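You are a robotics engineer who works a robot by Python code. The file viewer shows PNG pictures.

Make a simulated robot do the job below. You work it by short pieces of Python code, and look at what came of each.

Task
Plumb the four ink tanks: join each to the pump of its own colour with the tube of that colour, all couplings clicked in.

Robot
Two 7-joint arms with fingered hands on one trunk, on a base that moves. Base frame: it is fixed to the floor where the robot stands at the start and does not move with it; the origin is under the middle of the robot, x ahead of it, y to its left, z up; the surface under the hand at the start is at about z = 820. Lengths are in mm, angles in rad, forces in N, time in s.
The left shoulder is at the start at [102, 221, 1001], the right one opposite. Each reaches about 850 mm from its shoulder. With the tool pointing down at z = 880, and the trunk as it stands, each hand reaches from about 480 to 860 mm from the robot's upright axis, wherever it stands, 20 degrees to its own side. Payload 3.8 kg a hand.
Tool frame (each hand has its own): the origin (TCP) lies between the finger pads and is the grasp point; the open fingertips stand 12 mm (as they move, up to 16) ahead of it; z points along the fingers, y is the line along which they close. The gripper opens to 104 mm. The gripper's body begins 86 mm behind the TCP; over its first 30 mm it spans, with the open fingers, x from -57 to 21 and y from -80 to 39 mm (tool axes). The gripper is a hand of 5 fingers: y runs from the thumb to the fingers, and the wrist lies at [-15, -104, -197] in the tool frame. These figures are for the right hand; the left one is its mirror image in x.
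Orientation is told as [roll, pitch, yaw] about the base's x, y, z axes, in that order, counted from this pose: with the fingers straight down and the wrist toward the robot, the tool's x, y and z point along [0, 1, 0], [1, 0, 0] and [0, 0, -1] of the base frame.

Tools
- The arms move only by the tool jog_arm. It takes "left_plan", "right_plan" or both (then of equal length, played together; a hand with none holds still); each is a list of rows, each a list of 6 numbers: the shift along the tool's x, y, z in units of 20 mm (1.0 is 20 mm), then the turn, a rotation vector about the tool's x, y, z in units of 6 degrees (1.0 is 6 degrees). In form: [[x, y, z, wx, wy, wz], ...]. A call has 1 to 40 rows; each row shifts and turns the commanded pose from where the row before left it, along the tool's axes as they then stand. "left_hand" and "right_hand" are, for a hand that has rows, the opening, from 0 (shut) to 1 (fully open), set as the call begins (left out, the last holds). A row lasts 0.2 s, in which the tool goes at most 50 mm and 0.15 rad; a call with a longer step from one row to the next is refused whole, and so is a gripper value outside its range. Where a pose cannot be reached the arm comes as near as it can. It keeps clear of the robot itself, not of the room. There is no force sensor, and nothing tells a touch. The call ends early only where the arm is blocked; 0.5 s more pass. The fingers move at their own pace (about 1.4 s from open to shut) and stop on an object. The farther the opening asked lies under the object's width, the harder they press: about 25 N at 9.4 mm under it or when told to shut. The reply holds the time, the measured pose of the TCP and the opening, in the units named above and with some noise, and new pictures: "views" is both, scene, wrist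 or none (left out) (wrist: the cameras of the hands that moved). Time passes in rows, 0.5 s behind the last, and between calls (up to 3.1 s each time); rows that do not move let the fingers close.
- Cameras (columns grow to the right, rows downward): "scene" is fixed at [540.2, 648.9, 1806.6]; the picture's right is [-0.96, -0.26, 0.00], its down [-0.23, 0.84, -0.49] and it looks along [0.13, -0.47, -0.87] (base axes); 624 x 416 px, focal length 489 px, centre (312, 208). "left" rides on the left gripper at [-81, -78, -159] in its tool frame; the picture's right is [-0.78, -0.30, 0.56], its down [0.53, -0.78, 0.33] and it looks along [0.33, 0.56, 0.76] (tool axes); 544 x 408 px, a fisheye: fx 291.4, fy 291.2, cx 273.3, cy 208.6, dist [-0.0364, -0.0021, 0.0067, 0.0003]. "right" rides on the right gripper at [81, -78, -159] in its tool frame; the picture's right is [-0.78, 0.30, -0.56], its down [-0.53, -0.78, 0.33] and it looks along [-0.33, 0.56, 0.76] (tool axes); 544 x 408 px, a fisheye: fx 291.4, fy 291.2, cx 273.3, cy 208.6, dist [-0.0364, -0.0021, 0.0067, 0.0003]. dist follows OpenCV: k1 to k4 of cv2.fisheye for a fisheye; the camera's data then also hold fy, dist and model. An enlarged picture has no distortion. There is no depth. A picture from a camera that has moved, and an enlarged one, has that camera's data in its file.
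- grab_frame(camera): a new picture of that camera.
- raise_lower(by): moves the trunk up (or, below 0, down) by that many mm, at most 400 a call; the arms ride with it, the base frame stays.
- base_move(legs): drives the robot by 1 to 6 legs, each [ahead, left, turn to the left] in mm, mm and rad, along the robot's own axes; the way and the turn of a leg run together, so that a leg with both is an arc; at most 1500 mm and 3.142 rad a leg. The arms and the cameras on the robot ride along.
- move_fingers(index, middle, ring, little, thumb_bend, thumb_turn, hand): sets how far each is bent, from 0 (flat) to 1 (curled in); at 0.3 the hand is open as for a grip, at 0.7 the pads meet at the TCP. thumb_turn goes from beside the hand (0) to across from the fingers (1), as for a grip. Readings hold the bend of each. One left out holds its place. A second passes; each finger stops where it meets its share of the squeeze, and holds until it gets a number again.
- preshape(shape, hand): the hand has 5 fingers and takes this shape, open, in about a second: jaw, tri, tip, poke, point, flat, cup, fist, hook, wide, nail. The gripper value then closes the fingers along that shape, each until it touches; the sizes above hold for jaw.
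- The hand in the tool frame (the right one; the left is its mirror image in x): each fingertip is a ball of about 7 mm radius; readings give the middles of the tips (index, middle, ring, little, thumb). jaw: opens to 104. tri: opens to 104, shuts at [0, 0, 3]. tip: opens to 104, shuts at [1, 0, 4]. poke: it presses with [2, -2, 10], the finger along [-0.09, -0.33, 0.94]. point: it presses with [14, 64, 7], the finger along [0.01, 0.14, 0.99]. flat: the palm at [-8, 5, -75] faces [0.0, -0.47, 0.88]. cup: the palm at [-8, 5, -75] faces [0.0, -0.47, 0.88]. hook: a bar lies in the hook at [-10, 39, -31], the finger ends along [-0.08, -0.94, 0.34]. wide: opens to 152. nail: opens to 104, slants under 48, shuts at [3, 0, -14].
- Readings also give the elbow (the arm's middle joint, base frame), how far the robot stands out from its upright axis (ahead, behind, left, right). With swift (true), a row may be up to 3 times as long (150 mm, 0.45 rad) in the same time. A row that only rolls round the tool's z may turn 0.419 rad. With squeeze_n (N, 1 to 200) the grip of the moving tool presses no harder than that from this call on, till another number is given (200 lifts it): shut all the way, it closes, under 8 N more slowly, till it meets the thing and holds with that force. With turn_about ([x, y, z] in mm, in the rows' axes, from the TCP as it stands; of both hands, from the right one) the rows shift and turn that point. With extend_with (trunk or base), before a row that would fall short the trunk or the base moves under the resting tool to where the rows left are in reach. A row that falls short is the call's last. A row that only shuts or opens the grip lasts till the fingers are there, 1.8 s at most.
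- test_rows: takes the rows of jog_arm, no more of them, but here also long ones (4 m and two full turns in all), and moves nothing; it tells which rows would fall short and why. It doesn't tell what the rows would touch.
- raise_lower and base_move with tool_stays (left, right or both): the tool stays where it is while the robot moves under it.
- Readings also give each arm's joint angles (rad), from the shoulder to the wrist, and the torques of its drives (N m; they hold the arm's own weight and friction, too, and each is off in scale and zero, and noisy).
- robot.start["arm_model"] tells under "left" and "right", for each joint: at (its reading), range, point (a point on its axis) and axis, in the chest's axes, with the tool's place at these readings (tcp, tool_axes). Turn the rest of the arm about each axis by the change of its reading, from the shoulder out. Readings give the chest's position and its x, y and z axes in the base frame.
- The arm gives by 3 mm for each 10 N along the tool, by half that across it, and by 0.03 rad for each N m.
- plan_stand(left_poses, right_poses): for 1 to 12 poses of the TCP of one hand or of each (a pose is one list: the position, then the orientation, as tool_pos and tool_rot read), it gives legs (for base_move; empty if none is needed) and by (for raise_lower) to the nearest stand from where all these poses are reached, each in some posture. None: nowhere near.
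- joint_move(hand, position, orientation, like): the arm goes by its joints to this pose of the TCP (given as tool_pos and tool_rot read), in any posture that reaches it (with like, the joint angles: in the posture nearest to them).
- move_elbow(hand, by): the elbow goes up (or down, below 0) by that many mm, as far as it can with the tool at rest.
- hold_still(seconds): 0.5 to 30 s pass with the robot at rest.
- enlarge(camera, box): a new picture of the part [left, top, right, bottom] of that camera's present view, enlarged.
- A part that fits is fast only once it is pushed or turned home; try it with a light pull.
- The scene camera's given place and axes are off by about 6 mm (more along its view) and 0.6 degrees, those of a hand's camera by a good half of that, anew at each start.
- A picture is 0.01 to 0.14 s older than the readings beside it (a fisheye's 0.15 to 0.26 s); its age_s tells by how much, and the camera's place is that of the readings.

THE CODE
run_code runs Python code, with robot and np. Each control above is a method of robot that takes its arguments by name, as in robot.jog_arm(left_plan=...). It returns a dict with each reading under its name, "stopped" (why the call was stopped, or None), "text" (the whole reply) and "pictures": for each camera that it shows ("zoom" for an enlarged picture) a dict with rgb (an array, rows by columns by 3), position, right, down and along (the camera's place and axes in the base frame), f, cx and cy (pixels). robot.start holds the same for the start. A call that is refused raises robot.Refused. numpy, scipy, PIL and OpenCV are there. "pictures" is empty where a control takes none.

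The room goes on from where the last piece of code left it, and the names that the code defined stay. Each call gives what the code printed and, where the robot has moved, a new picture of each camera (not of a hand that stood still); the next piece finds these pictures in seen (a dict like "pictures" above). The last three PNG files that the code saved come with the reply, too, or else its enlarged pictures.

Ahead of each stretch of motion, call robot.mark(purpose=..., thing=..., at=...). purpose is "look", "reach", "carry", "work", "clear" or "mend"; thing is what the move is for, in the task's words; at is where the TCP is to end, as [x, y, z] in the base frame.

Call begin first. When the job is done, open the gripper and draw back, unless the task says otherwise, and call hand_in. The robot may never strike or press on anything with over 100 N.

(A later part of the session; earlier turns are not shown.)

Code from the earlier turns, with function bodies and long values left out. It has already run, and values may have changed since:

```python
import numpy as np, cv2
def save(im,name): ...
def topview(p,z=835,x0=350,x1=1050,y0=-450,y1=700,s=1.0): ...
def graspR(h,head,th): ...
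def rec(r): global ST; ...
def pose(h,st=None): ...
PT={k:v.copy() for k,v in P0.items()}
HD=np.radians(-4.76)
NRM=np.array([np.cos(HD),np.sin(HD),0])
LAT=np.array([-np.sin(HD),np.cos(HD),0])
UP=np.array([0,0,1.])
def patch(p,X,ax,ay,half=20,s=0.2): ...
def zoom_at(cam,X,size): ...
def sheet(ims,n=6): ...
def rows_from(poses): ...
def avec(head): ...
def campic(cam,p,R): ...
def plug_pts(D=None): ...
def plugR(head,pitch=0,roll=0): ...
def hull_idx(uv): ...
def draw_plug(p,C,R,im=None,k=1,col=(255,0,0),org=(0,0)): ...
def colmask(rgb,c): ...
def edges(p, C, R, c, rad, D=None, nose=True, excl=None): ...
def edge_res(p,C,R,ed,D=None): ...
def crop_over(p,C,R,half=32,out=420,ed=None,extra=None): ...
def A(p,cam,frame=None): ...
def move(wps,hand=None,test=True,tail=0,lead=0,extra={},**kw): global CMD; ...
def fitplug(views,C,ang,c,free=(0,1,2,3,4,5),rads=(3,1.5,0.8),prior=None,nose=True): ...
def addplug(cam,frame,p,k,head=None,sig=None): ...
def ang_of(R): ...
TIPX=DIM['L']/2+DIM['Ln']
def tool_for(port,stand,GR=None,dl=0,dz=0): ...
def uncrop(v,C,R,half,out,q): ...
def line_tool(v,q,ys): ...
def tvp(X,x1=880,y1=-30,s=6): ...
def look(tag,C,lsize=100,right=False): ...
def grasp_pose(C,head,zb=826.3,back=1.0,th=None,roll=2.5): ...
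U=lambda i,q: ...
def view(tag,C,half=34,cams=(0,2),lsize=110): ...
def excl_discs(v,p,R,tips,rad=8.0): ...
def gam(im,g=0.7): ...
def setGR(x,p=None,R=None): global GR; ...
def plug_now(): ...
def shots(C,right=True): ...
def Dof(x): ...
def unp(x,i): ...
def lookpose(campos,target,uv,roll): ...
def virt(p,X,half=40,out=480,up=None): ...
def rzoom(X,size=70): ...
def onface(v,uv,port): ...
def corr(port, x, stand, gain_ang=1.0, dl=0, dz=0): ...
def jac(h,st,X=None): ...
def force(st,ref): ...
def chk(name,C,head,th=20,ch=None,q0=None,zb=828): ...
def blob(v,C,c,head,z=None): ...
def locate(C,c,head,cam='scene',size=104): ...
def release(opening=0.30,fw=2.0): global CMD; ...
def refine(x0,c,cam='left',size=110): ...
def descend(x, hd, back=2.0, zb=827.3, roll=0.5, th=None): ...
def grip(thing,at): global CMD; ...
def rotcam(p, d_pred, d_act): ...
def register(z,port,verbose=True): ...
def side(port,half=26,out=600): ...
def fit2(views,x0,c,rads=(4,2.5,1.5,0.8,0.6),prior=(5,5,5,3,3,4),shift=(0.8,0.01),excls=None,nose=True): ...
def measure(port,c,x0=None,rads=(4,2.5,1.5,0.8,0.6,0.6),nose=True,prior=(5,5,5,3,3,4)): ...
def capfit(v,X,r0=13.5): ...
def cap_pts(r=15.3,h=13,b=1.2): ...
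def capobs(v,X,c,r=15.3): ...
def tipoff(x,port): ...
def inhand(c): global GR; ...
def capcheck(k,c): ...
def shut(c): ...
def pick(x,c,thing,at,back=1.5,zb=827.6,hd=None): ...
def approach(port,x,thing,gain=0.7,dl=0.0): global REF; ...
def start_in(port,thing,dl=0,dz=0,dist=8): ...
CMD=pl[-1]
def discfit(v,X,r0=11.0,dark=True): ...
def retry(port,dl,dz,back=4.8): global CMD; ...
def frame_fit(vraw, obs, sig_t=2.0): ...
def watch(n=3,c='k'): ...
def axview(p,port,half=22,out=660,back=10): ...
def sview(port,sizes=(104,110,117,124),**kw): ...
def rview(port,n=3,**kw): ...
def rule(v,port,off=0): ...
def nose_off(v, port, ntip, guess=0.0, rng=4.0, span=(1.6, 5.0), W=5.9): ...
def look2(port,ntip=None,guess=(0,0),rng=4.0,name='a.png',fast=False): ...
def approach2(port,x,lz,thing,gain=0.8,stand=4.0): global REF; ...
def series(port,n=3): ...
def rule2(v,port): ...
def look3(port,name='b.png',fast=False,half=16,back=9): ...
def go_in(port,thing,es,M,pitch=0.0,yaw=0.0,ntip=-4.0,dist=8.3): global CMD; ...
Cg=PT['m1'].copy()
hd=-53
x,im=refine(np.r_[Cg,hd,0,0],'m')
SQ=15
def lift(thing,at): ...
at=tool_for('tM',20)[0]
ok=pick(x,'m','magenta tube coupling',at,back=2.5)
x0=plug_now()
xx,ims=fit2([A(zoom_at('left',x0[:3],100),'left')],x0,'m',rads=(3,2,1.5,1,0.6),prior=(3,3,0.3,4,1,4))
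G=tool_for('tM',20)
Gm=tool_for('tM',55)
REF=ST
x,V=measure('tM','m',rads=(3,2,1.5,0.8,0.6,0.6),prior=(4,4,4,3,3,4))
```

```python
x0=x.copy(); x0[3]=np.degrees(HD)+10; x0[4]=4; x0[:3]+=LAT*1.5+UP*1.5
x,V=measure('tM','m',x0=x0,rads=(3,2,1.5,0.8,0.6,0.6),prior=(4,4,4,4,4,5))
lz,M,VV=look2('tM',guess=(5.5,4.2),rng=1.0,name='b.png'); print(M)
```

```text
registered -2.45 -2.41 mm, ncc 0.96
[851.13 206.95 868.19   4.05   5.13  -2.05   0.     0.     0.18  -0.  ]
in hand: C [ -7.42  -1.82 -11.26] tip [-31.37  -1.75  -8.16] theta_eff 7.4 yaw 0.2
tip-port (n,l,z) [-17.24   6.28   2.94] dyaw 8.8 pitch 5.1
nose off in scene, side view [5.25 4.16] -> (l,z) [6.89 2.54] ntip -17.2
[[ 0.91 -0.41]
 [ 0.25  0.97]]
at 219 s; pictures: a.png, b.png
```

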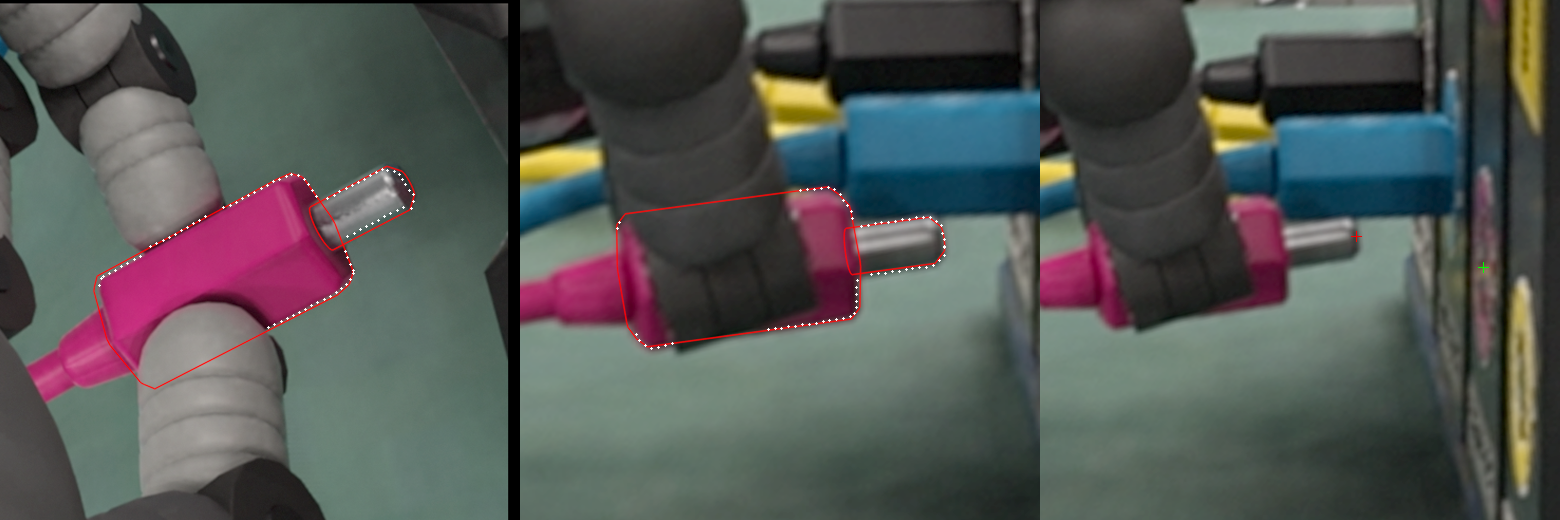

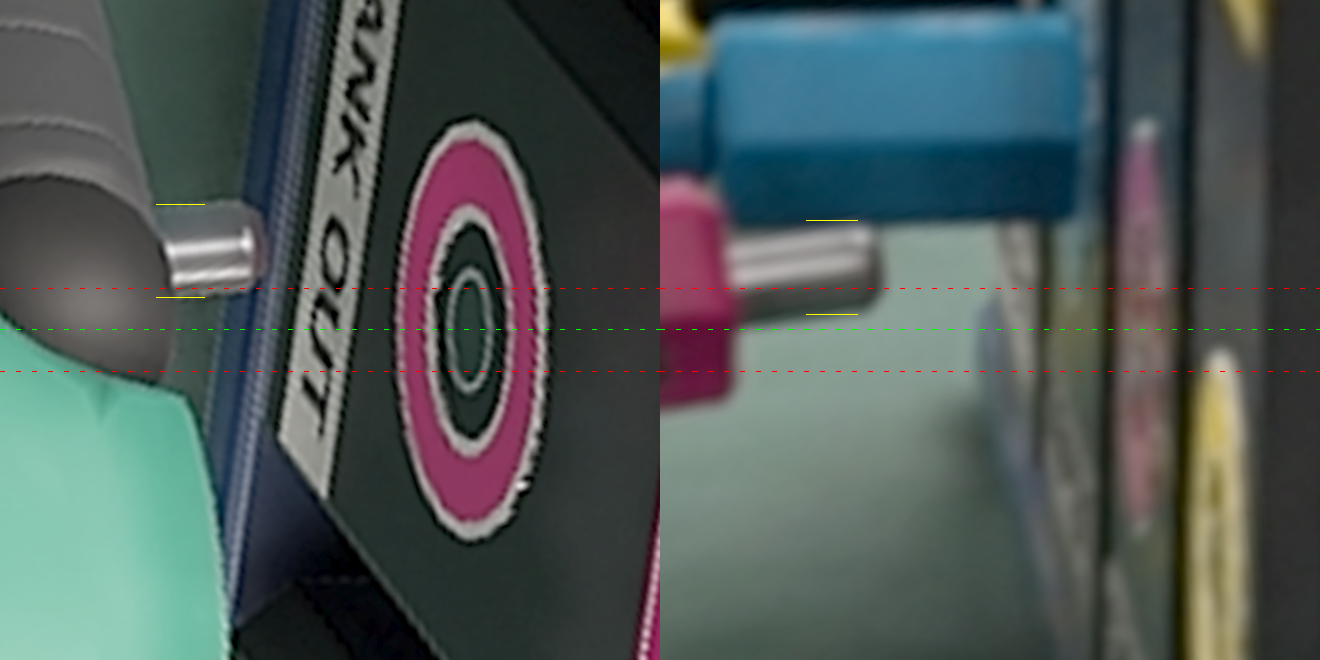

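```python
approach2('tM',x,lz+np.array([0.35,0.25]),'magenta tube coupling',gain=0.8)
M=look3('tM')
x0=plug_now(); xx,ims=fit2([A(zoom_at('left',x0[:3],100),'left')],x0,'m',rads=(3,2,1.5,1,0.6),prior=(3,3,0.3,4,1,4),nose=False); print(xx, np.degrees(HD)); save(gam(np.hstack(ims),0.55),'a.png')
```

```text
6 rows; meas-cmd [-0.83 -0.33 -0.1 ] [-0.01 -0.18 -0.1 ]
t 220.5 stopped None pos [857.7, 202.5, 857.0] rot [-0.154, -0.016, 1.514] gap 7.1
 q [2.313, 0.864, -2.073, 1.29, 1.211, -1.614, 2.032] elbow [498.5, 214.8, 1071.5] tau [15.18, -2.73, 6.84, -1.74, -0.8, -0.18, 0.05]
 tips [[-5.2, 10.9, -12.5], [8.8, -2.8, -58.0], [25.8, -4.6, -64.7], [37.6, -6.1, -69.8], [-5.2, -13.6, -15.4]] bend [0.75, 1.0, 1.0, 1.0, 0.5, 1.0]
M [[0.91, -0.41], [0.25, 0.97]] took 13.9 px/mm 20.0
[863.32 200.34 869.24  -0.94   1.54  -1.44   0.    -0.  ] -4.76
at 221 s; pictures: scene, left, b.png, a.png
```

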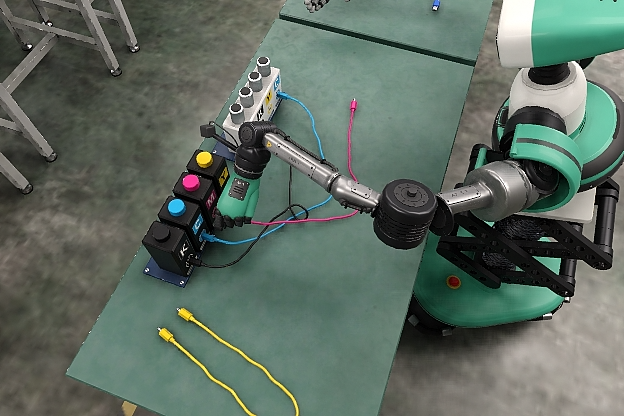

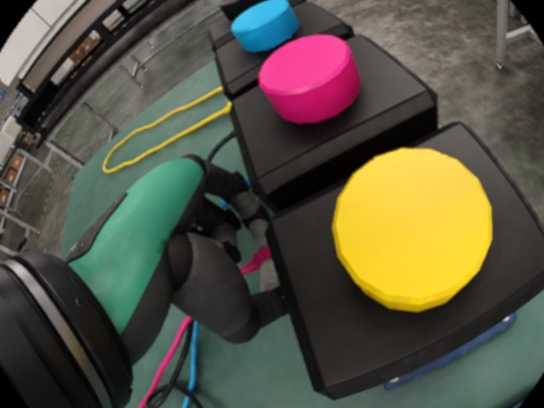

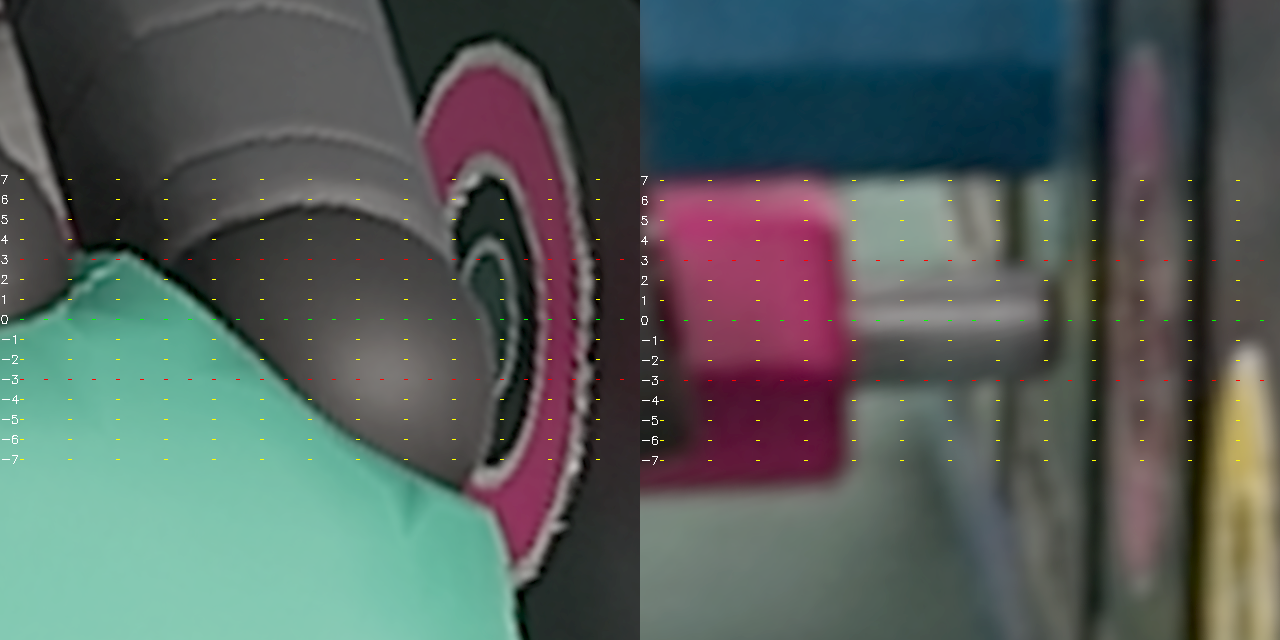

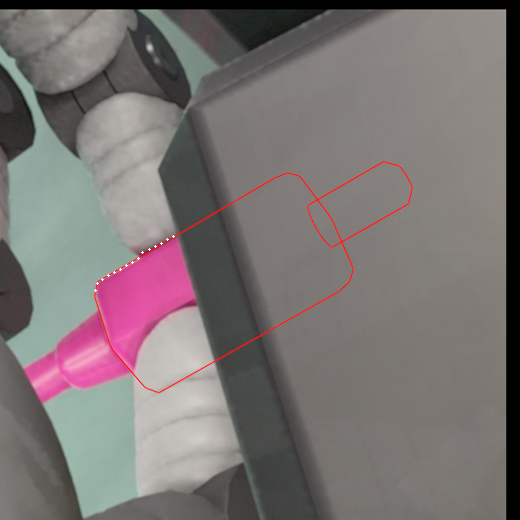

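```python
vr=start_in('tM','magenta tube coupling',dl=0,dz=0,dist=8.3)
```

```text
6 rows; meas-cmd [-0.7   0.16 -0.4 ] [-0.06 -0.07  0.13]
t 221.8 stopped None pos [866.1, 202.3, 856.7] rot [-0.152, -0.015, 1.518] gap 7.1
 q [2.293, 0.834, -2.066, 1.239, 1.216, -1.606, 2.014] elbow [506.1, 207.7, 1070.4] tau [15.64, -4.99, 7.85, -2.37, -0.9, 0.47, 0.06]
 tips [[-5.2, 10.9, -12.5], [8.8, -2.8, -58.0], [25.8, -4.6, -64.7], [37.6, -6.1, -69.8], [-5.2, -13.6, -15.4]] bend [0.74, 1.0, 1.0, 1.0, 0.5, 1.0]
registered -1.52 -2.06 mm, ncc 0.93
pred tip-port (n,l,z) [ 4.12 -1.84  2.09] ang [-2.88  1.35] F [ 2.79 -1.09  0.86]
at 222 s; pictures: scene, left, a.png
```

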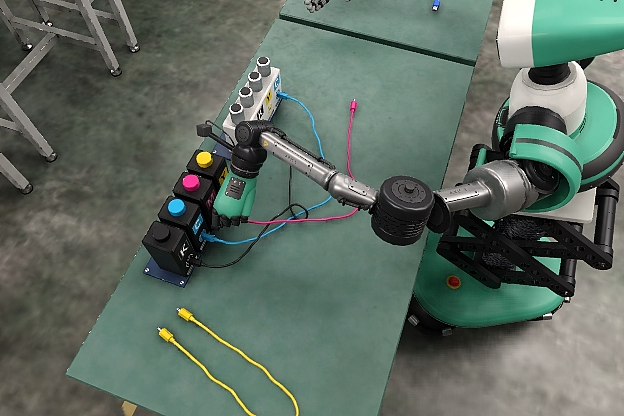

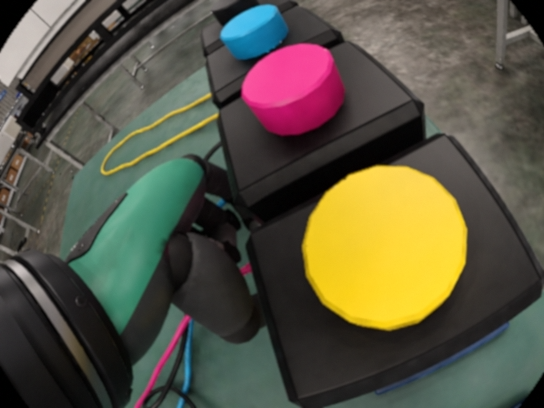

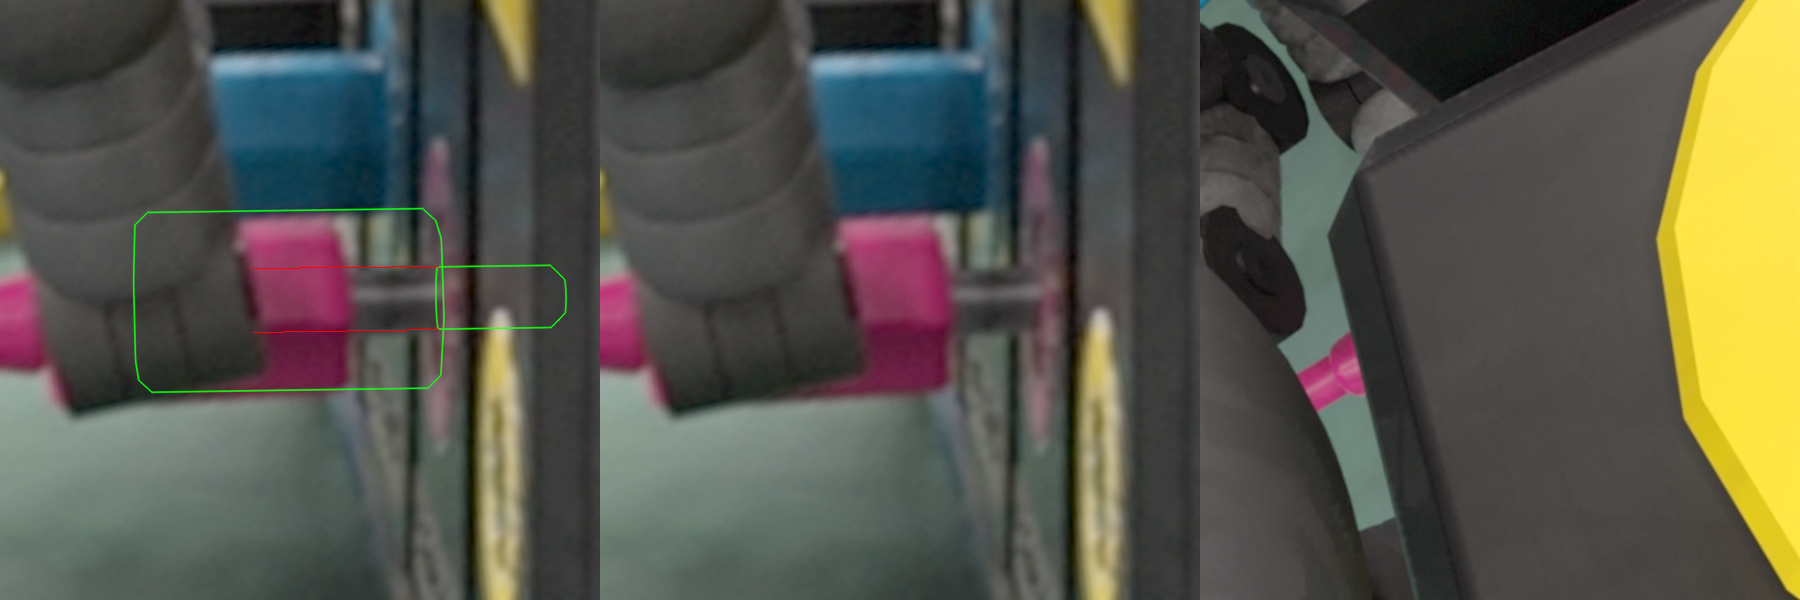

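```python
zr=register(rzoom(PT['tM']+UP*60-NRM*20,130),'tM'); vr=virt(zr,PT['tM']+UP*60-NRM*20,half=110,out=800); save(gam(vr['rgb'],0.6),'a.png')
```

```text
registered -1.7 -2.66 mm, ncc 0.77
at 222 s; pictures: a.png
```

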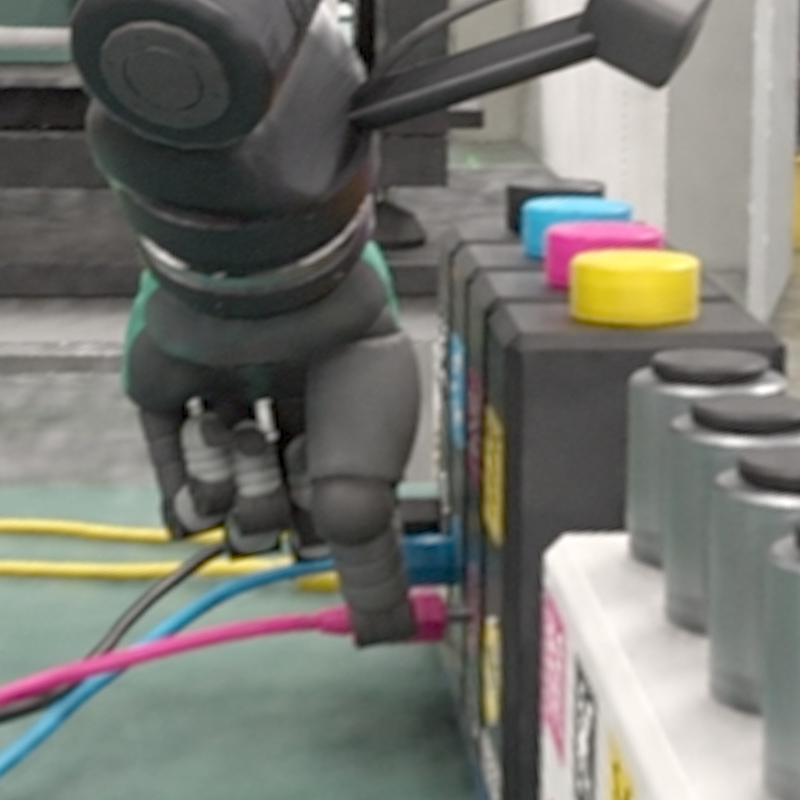

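```python
r=move([(CMD[0]+NRM*14.5,CMD[1])],vmax=3.5,tail=1,hand=0.0,extra=dict(squeeze_n=22)); print(force(ST,REF))
vr=side('tM')
```

```text
7 rows; meas-cmd [-5.65  1.26  0.6 ] [ 0.05 -0.19  0.19]
t 223.3 stopped None pos [875.6, 202.2, 857.7] rot [-0.154, -0.017, 1.519] gap 6.3
 q [2.265, 0.789, -2.053, 1.154, 1.222, -1.59, 1.984] elbow [512.0, 195.6, 1068.0] tau [16.4, -6.18, 8.49, -1.73, -1.41, 2.75, 0.38]
 tips [[-3.1, 9.4, -12.8], [8.8, -2.8, -58.0], [25.8, -4.6, -64.7], [37.6, -6.1, -69.8], [-1.9, -13.2, -14.4]] bend [0.74, 1.0, 1.0, 1.0, 0.5, 1.0]
[13.73 -0.79 -1.69]
registered -0.18 -0.77 mm, ncc 0.88
pred tip-port (n,l,z) [13.57 -1.15  3.14] ang [-2.83  1.46] F [13.73 -0.79 -1.69]
at 223 s; pictures: scene, left, a.png
```

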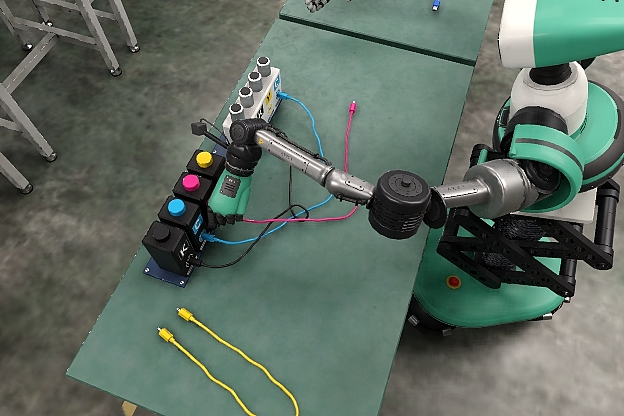

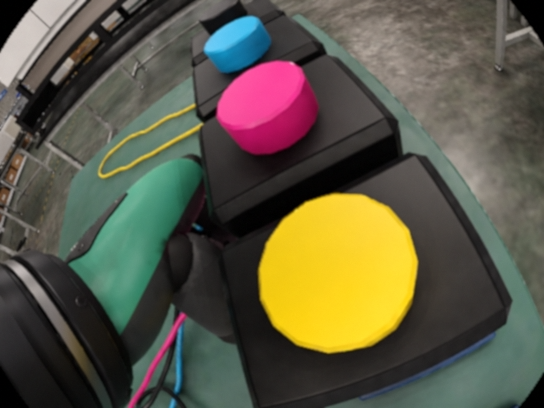

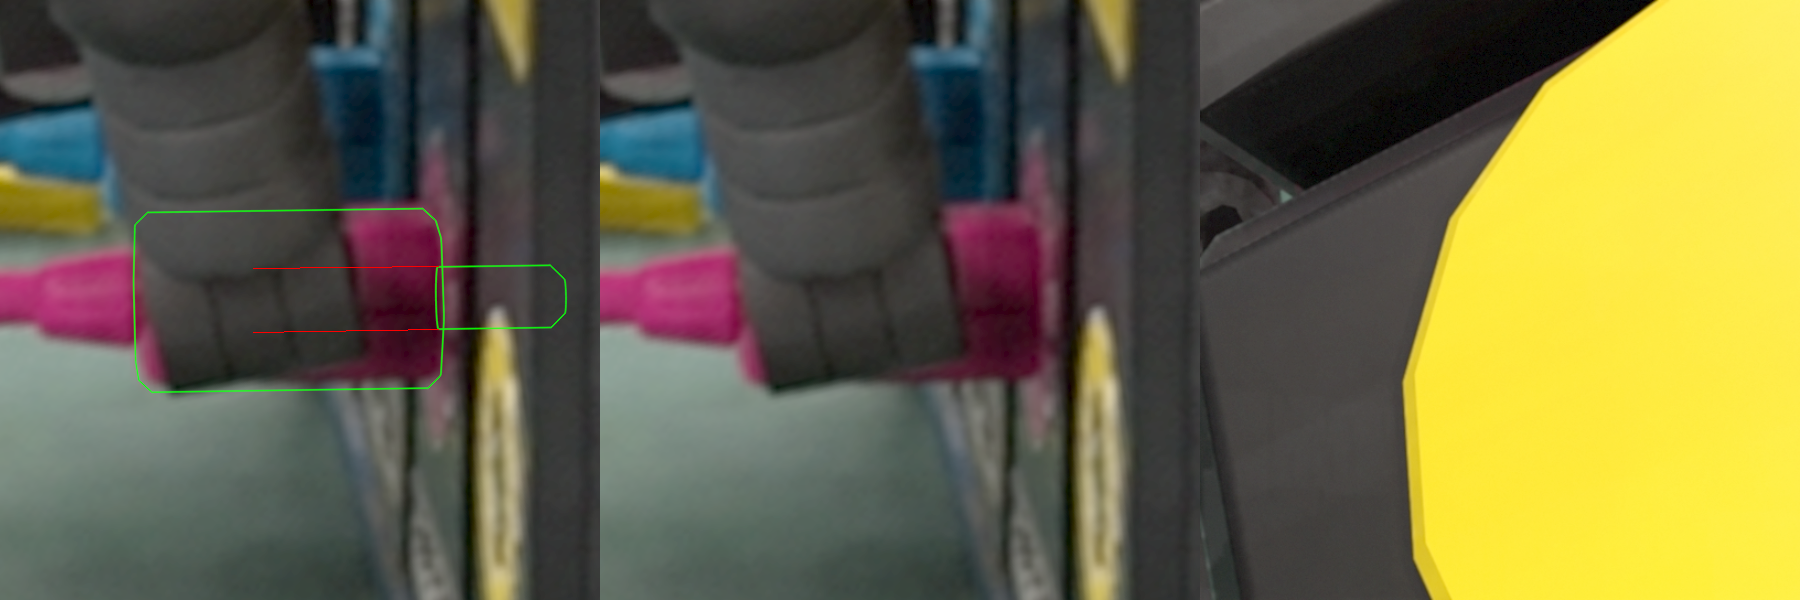

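```python
r=move([(CMD[0]-NRM*9.0,CMD[1])],vmax=4.6,ease=False,tail=1); print(force(ST,REF))
vr=side('tM')
xm2,im2=locate((353,105),'m',-25); save(gam(im2,0.7),'c.png')
S=A(robot.grab_frame(camera='scene')['pictures']['scene'],'scene'); save(topview(S,z=823,x0=400,x1=1000,y0=-500,y1=700,s=1.2),'b.png')
```

```text
3 rows; meas-cmd [ 2.32 -0.59  0.3 ] [-0.18 -0.17  0.02]
t 224.1 stopped None pos [874.6, 201.1, 857.4] rot [-0.154, -0.013, 1.516] gap 6.3
 q [2.276, 0.81, -2.049, 1.19, 1.216, -1.599, 1.993] elbow [511.5, 203.2, 1065.2] tau [14.02, -4.76, 6.96, -0.81, 0.25, -0.42, -0.15]
 tips [[-3.1, 9.4, -12.8], [8.8, -2.8, -58.0], [25.8, -4.6, -64.7], [37.6, -6.1, -69.8], [-4.2, -12.8, -15.5]] bend [0.74, 1.0, 1.0, 1.0, 0.5, 1.0]
[-2.73 -3.89 -1.19]
registered -2.33 -2.49 mm, ncc 0.91
pred tip-port (n,l,z) [12.66 -2.36  2.85] ang [-3.    1.46] F [-2.73 -3.89 -1.19]
plug [ 674.08 -206.5   826.64  -85.74    0.      0.  ]
at 224 s; pictures: scene, a.png, c.png, b.png
```

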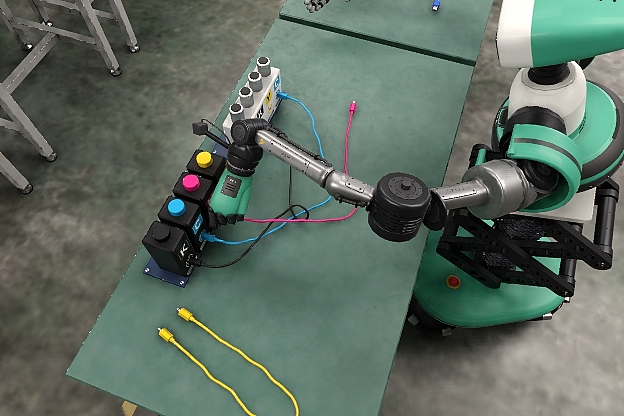

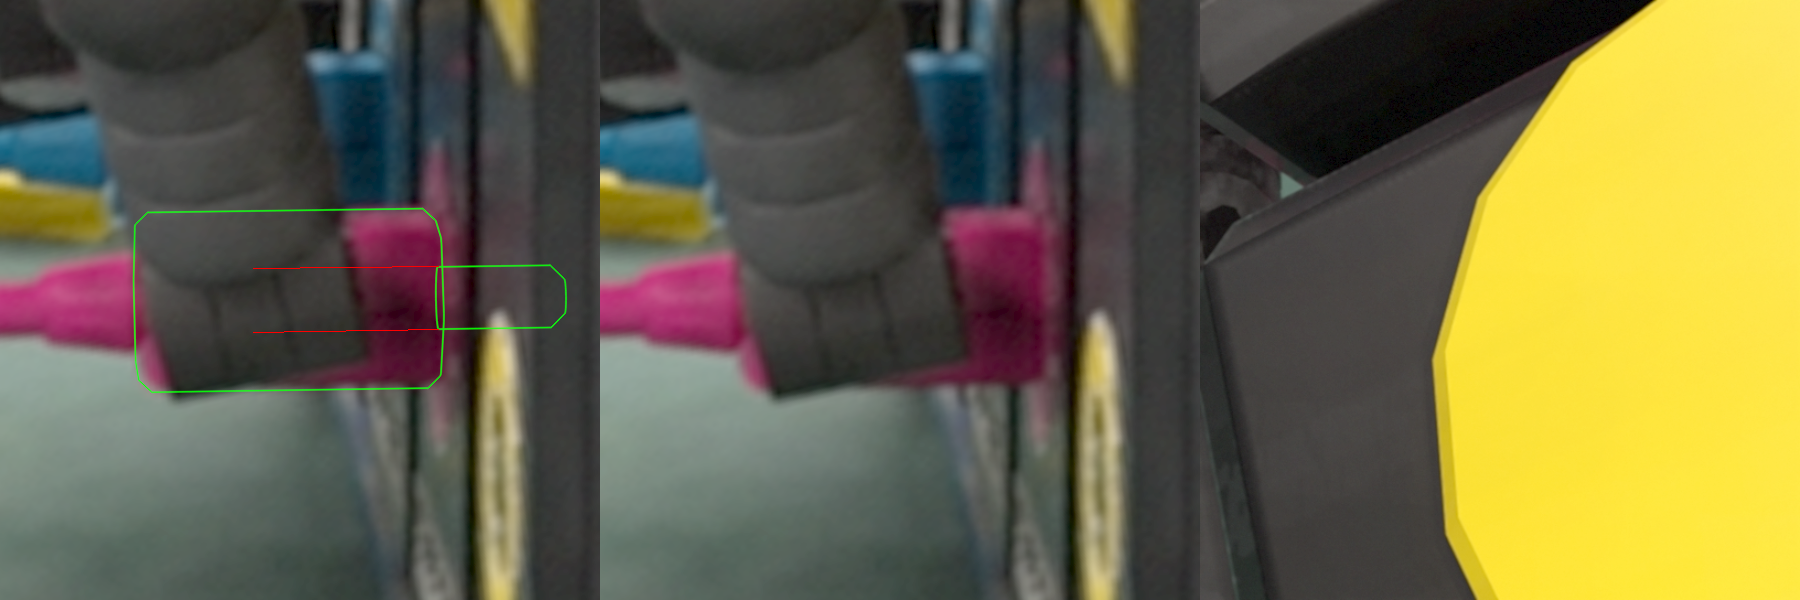

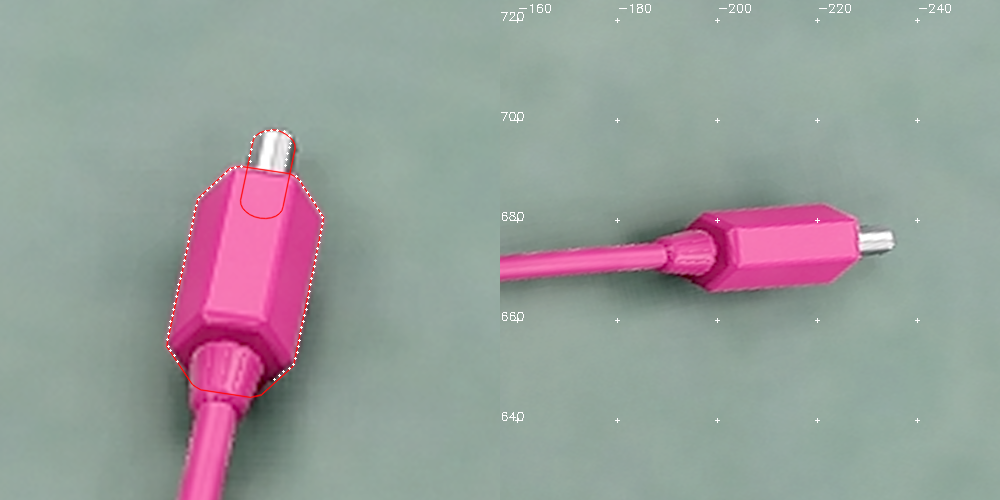

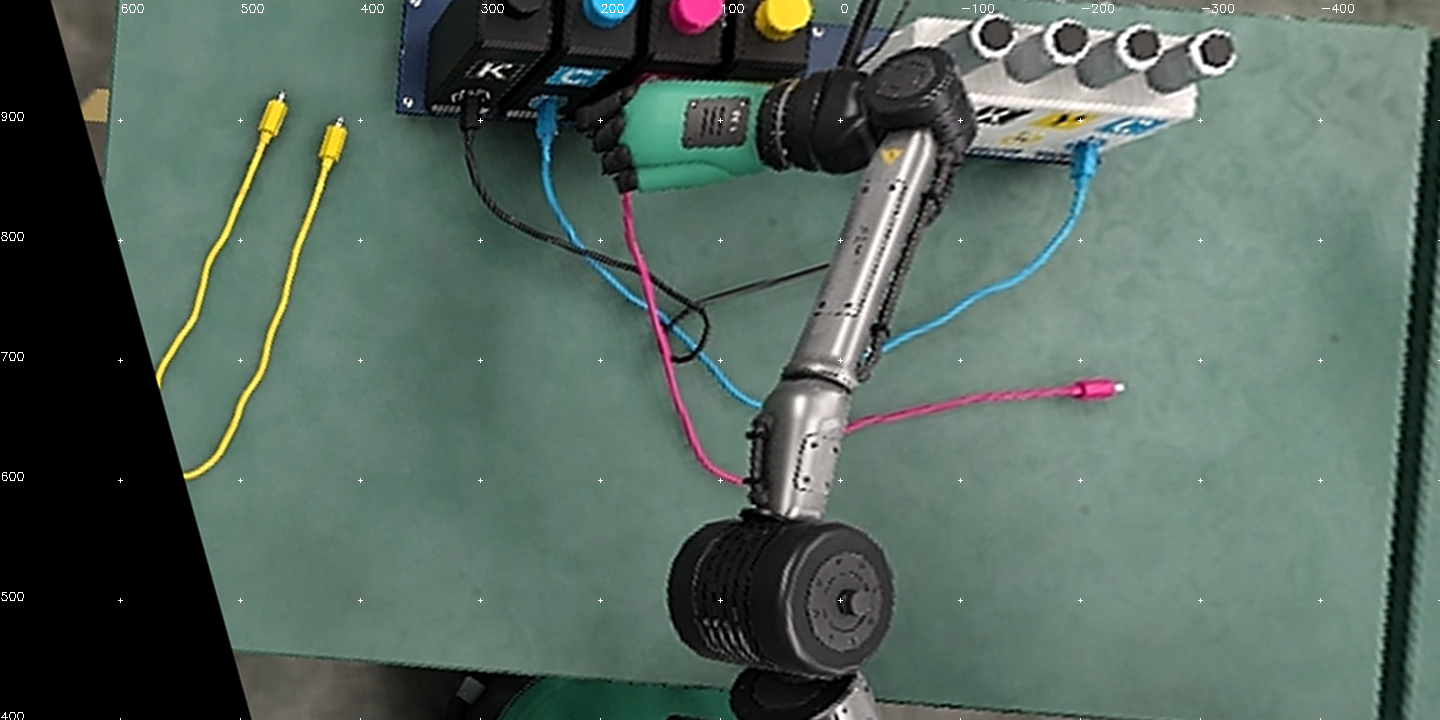

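```python
chk('m2',xm2[:3],xm2[3])
release()
Cg=xm2[:3].copy(); hd=xm2[3]
G=grasp_pose(Cg,hd,zb=827.3,back=2.5,roll=0.5)
robot.mark(purpose='reach',thing='magenta tube coupling',at=[float(v) for v in G[0]])
r=move([(np.array([805,150,915.]),graspR('left',-15,16)),(np.array([725,-40,915.]),graspR('left',-52,20)),(np.array([680,-180,882.]),graspR('left',-80,20)),(G[0]+[0,0,32],G[1])],hand=0.30,tail=2)
x,im=refine(np.r_[Cg,hd,0,0],'m'); save(gam(im,0.7),'a.png')
```

```text
m2 [ 1.9   0.79 -1.59  2.23  0.87 -1.31  1.84] err 0.0 margin 0.28 elbow [ 527.  193. 1000.]
t 225.6 stopped None pos [860.2, 201.2, 882.9] rot [-0.151, -0.014, 1.515] gap 31.1
 q [2.325, 0.845, -2.039, 1.251, 1.215, -1.655, 1.986] elbow [501.7, 208.5, 1079.7] tau [15.44, -3.87, 7.0, -2.15, -0.73, -0.28, -0.08]
 tips [[-2.1, 23.6, -13.0], [8.9, -4.0, -47.6], [24.2, -7.7, -56.3], [37.4, -8.3, -63.5], [-2.8, -24.0, -14.8]] bend [0.7, 0.93, 0.95, 0.97, 0.5, 1.0]
17 rows; meas-cmd [-0.09  0.03  0.73] [-0.1  -0.08  0.21]
t 229.2 stopped None pos [675.5, -206.2, 846.0] rot [-0.351, -0.01, 0.078] gap 30.9
 q [2.337, 0.752, -1.922, 2.238, 1.052, -1.131, 1.953] elbow [511.7, 187.3, 1090.6] tau [11.49, -0.08, 7.48, -1.47, -0.79, 0.04, 0.01]
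 tips [[-2.1, 23.6, -13.0], [9.1, -4.0, -46.7], [24.2, -7.7, -56.3], [35.8, -7.8, -61.7], [-2.8, -24.0, -14.8]] bend [0.7, 0.93, 0.95, 0.96, 0.5, 1.0]
refined [ 673.36 -207.16  826.64  -86.29    0.      0.  ] shift [-0.72 -0.66  0.   -0.56]
at 229 s; pictures: scene, left, a.png
```

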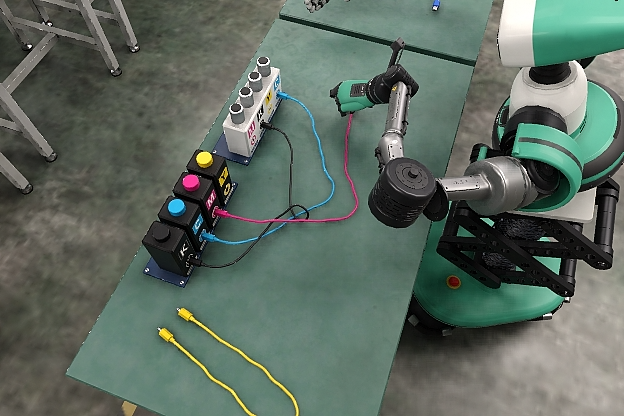

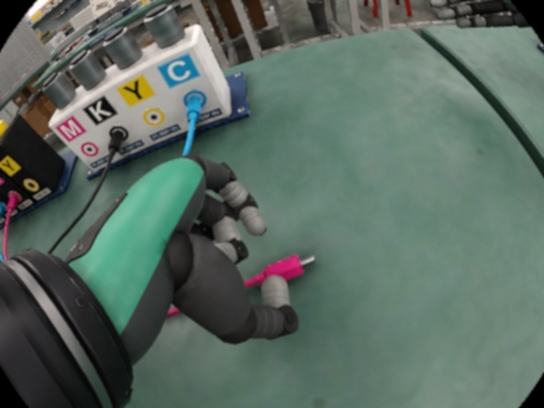

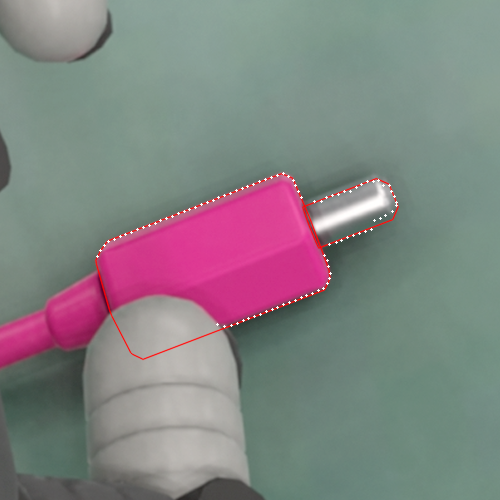

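```python
def frontview(name='b.png'):
    p,R=pose('left'); zr=rzoom(p+UP*35,130)
    C=p+R@np.array([-2.5,-2,-9.5]); im,g=patch(zr,C+UP*20,R[:,1],-np.cross(R[:,1],np.cross(UP,R[:,1])),half=70,s=0.16)
    im=gam(im,0.6)
    for a in range(-60,61,10):
        for b in range(-20,81,10): cv2.drawMarker(im,(int((a-g[0])/0.16),int((20-b-g[0])/0.16)),(255,255,0),0,5)
        cv2.putText(im,str(a),(int((a-g[0])/0.16),12),0,0.4,(255,255,255))
    for b in range(-20,81,10): cv2.putText(im,str(b),(0,int((20-b-g[0])/0.16)),0,0.4,(255,255,255))
    save(im,name)
frontview()
```

```text
at 229 s; pictures: b.png
```

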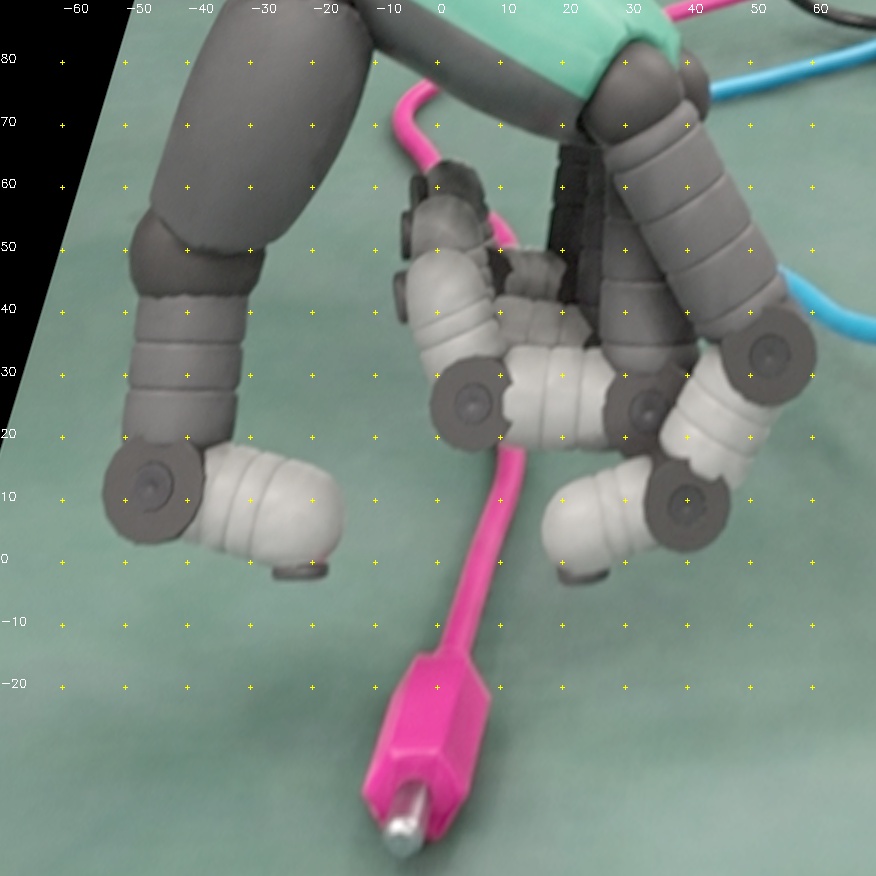

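```python
SQ=16
at=tool_for('pM',20)[0]
ok=pick(x,'m','magenta tube coupling',at,back=2.5,zb=827.2)
print(ok)
if ok:
    xi=inhand('m'); frontview()
```

```text
5 rows; meas-cmd [ 0.49 -0.07  1.13] [ 0.   -0.02  0.25]
t 230.7 stopped None pos [675.4, -207.0, 814.3] rot [-0.349, -0.009, 0.069] gap 31.2
 q [2.267, 0.733, -1.97, 2.231, 0.944, -1.098, 2.002] elbow [520.3, 183.8, 1081.0] tau [11.7, -0.07, 7.04, -0.97, -0.51, -0.1, -0.12]
 tips [[-2.1, 23.6, -13.0], [9.1, -4.0, -46.7], [24.2, -7.7, -56.3], [35.8, -7.8, -61.7], [-2.8, -24.0, -14.8]] bend [0.7, 0.93, 0.95, 0.96, 0.5, 1.0]
pinch-plug along,left,up -2.7 1.3 1.6
shut: tips [ -2.6  10.4 -12.9] [ -3.3 -13.7 -15.9] sep 24.1 z 814.4
3 rows; meas-cmd [ 0.79 -0.17 -1.17] [-0.11 -0.02  0.36]
t 233.5 stopped None pos [675.7, -207.1, 828.0] rot [-0.351, -0.009, 0.071] gap 9.4
 q [2.29, 0.742, -1.943, 2.232, 0.991, -1.114, 1.976] elbow [517.5, 186.6, 1083.4] tau [12.05, -0.63, 7.68, -1.27, -0.65, -0.04, 0.03]
 tips [[-2.6, 10.4, -12.9], [9.1, -1.9, -58.4], [25.4, -4.1, -65.7], [36.5, -6.0, -71.3], [-3.3, -13.7, -15.9]] bend [0.74, 1.0, 1.0, 1.0, 0.5, 1.0]
5 rows; meas-cmd [ 0.79 -1.67 -0.47] [ 0.02 -0.19  0.36]
t 234.8 stopped None pos [675.7, -208.6, 844.7] rot [-0.349, -0.012, 0.071] gap 6.4
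 q [2.314, 0.749, -1.913, 2.232, 1.042, -1.131, 1.946] elbow [512.2, 186.8, 1093.5] tau [12.2, -1.23, 7.53, -1.86, -0.63, 0.06, -0.09]
 tips [[-3.0, 10.3, -13.1], [9.1, -1.9, -58.4], [25.4, -4.1, -65.7], [36.5, -6.0, -71.3], [-3.7, -13.6, -15.6]] bend [0.74, 1.0, 1.0, 1.0, 0.5, 1.0]
True
in hand: C [-1.96 -2.8  -9.47] tip [-25.55  -3.62  -4.35] theta_eff 12.2 yaw -1.9
at 235 s; pictures: scene, left, a.png, b.png
```

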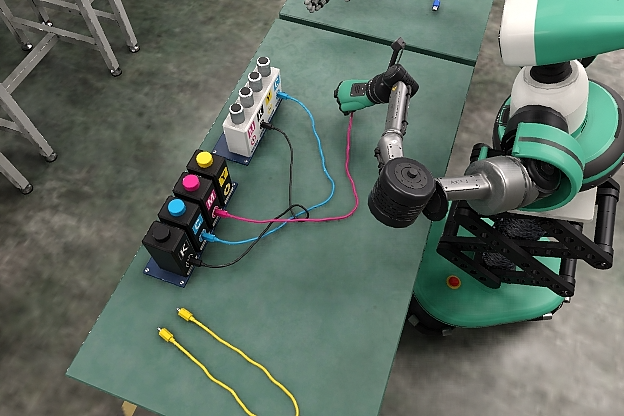

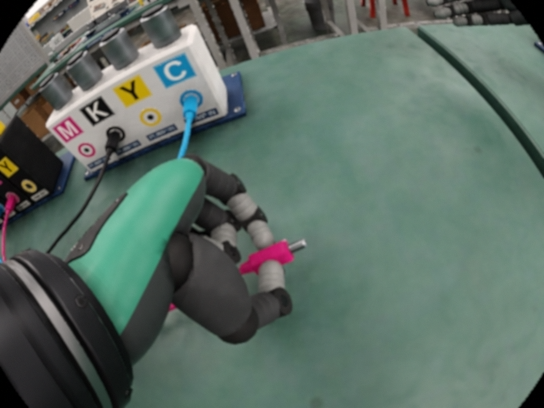

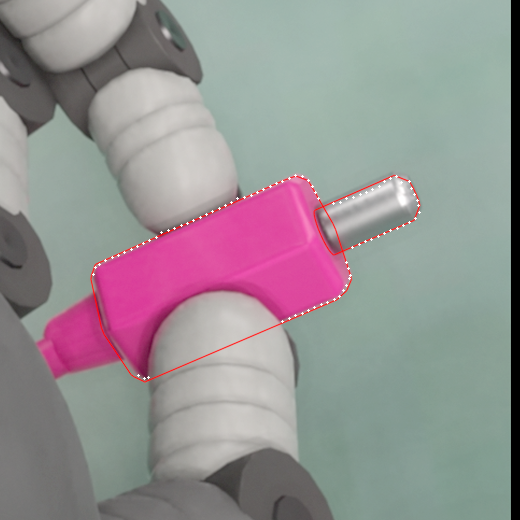

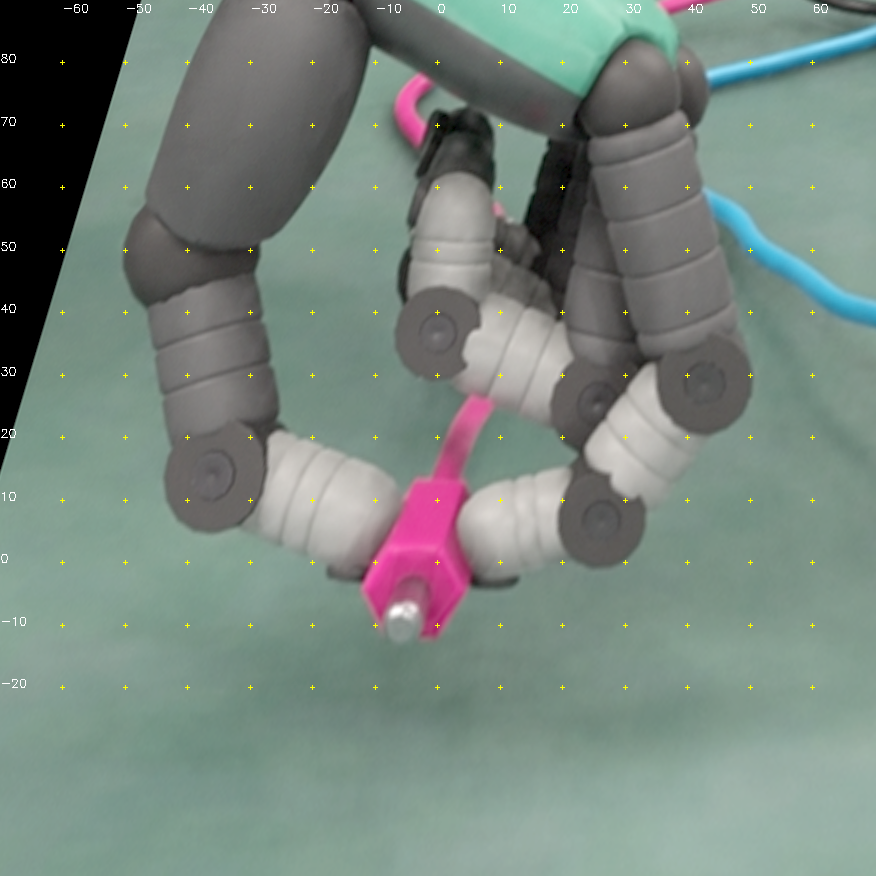

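```python
def measure2(port,c):
    # coarse search of the plug's swing in the pinch by the hand camera, then the two-camera fit
    x0=plug_now(); v=A(zoom_at('left',x0[:3],100),'left')
    xx,_=fit2([v],x0,c,rads=(4,4,3,2,1),prior=(3,3,0.5,8,2,4),nose=False)
    xx,_=fit2([v],xx[:6],c,rads=(3,3,2,1),prior=(3,3,0.5,8,2,4),nose=False)
    return measure(port,c,x0=xx[:6],rads=(3,3,2,1.5,0.8,0.6,0.6),prior=(4,4,4,4,5,4))
def both(port,c):
    x,V=measure2(port,c); tip=x[:3]+plugR(*x[3:6])[:,0]*TIPX; d=tip-PT[port]
    Mx=np.array([[.81,-.59],[.35,.94]]) if port[0]=='p' else np.array([[.9,-.44],[.26,.97]])
    lz,M,VV=look2(port,guess=Mx@np.array([d@LAT,d@UP]),rng=2.0,name='b.png'); return x,lz,M
G=tool_for('pM',20); Gm=tool_for('pM',50)
robot.mark(purpose='carry',thing='magenta tube coupling',at=[float(v) for v in G[0]])
r=move([(np.array([690,-180,890.]),graspR('left',-74,18)),(np.array([740,-70,905.]),graspR('left',-38,15)),(Gm[0]+[0,-2,20],Gm[1]),G],vmax=28,wmax=0.11,tail=2); REF=ST
x,lz,M=both('pM','m')
```

```text
19 rows; meas-cmd [ 1.19 -1.06  0.96] [ 0.05  0.1  -0.21]
t 238.9 stopped None pos [833.0, -4.0, 858.7] rot [-0.212, -0.003, 1.518] gap 7.1
 q [2.3, 0.529, -2.025, 1.422, 1.381, -1.765, 2.464] elbow [543.8, 131.6, 1093.2] tau [15.49, -1.32, 6.72, -2.6, -0.64, -0.35, -0.04]
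 tips [[-3.0, 10.3, -13.1], [9.1, -1.9, -58.4], [25.4, -4.1, -65.7], [36.5, -6.0, -71.3], [-3.6, -13.6, -15.2]] bend [0.74, 1.0, 1.0, 1.0, 0.5, 1.0]
registered -1.0 -2.11 mm, ncc 0.93
[831.55  -3.35 867.05  -2.12  -0.24  -3.64  -0.     0.     0.29  -0.  ]
in hand: C [-0.31  0.6  -8.47] tip [-23.89   0.98  -3.29] theta_eff 12.4 yaw 0.9
tip-port (n,l,z) [-20.25   3.51  -0.46] dyaw 2.6 pitch -0.2
nose off in scene, side view [2.13 1.14] -> (l,z) [2.74 0.26] ntip -20.2
at 239 s; pictures: scene, left, a.png, b.png
```

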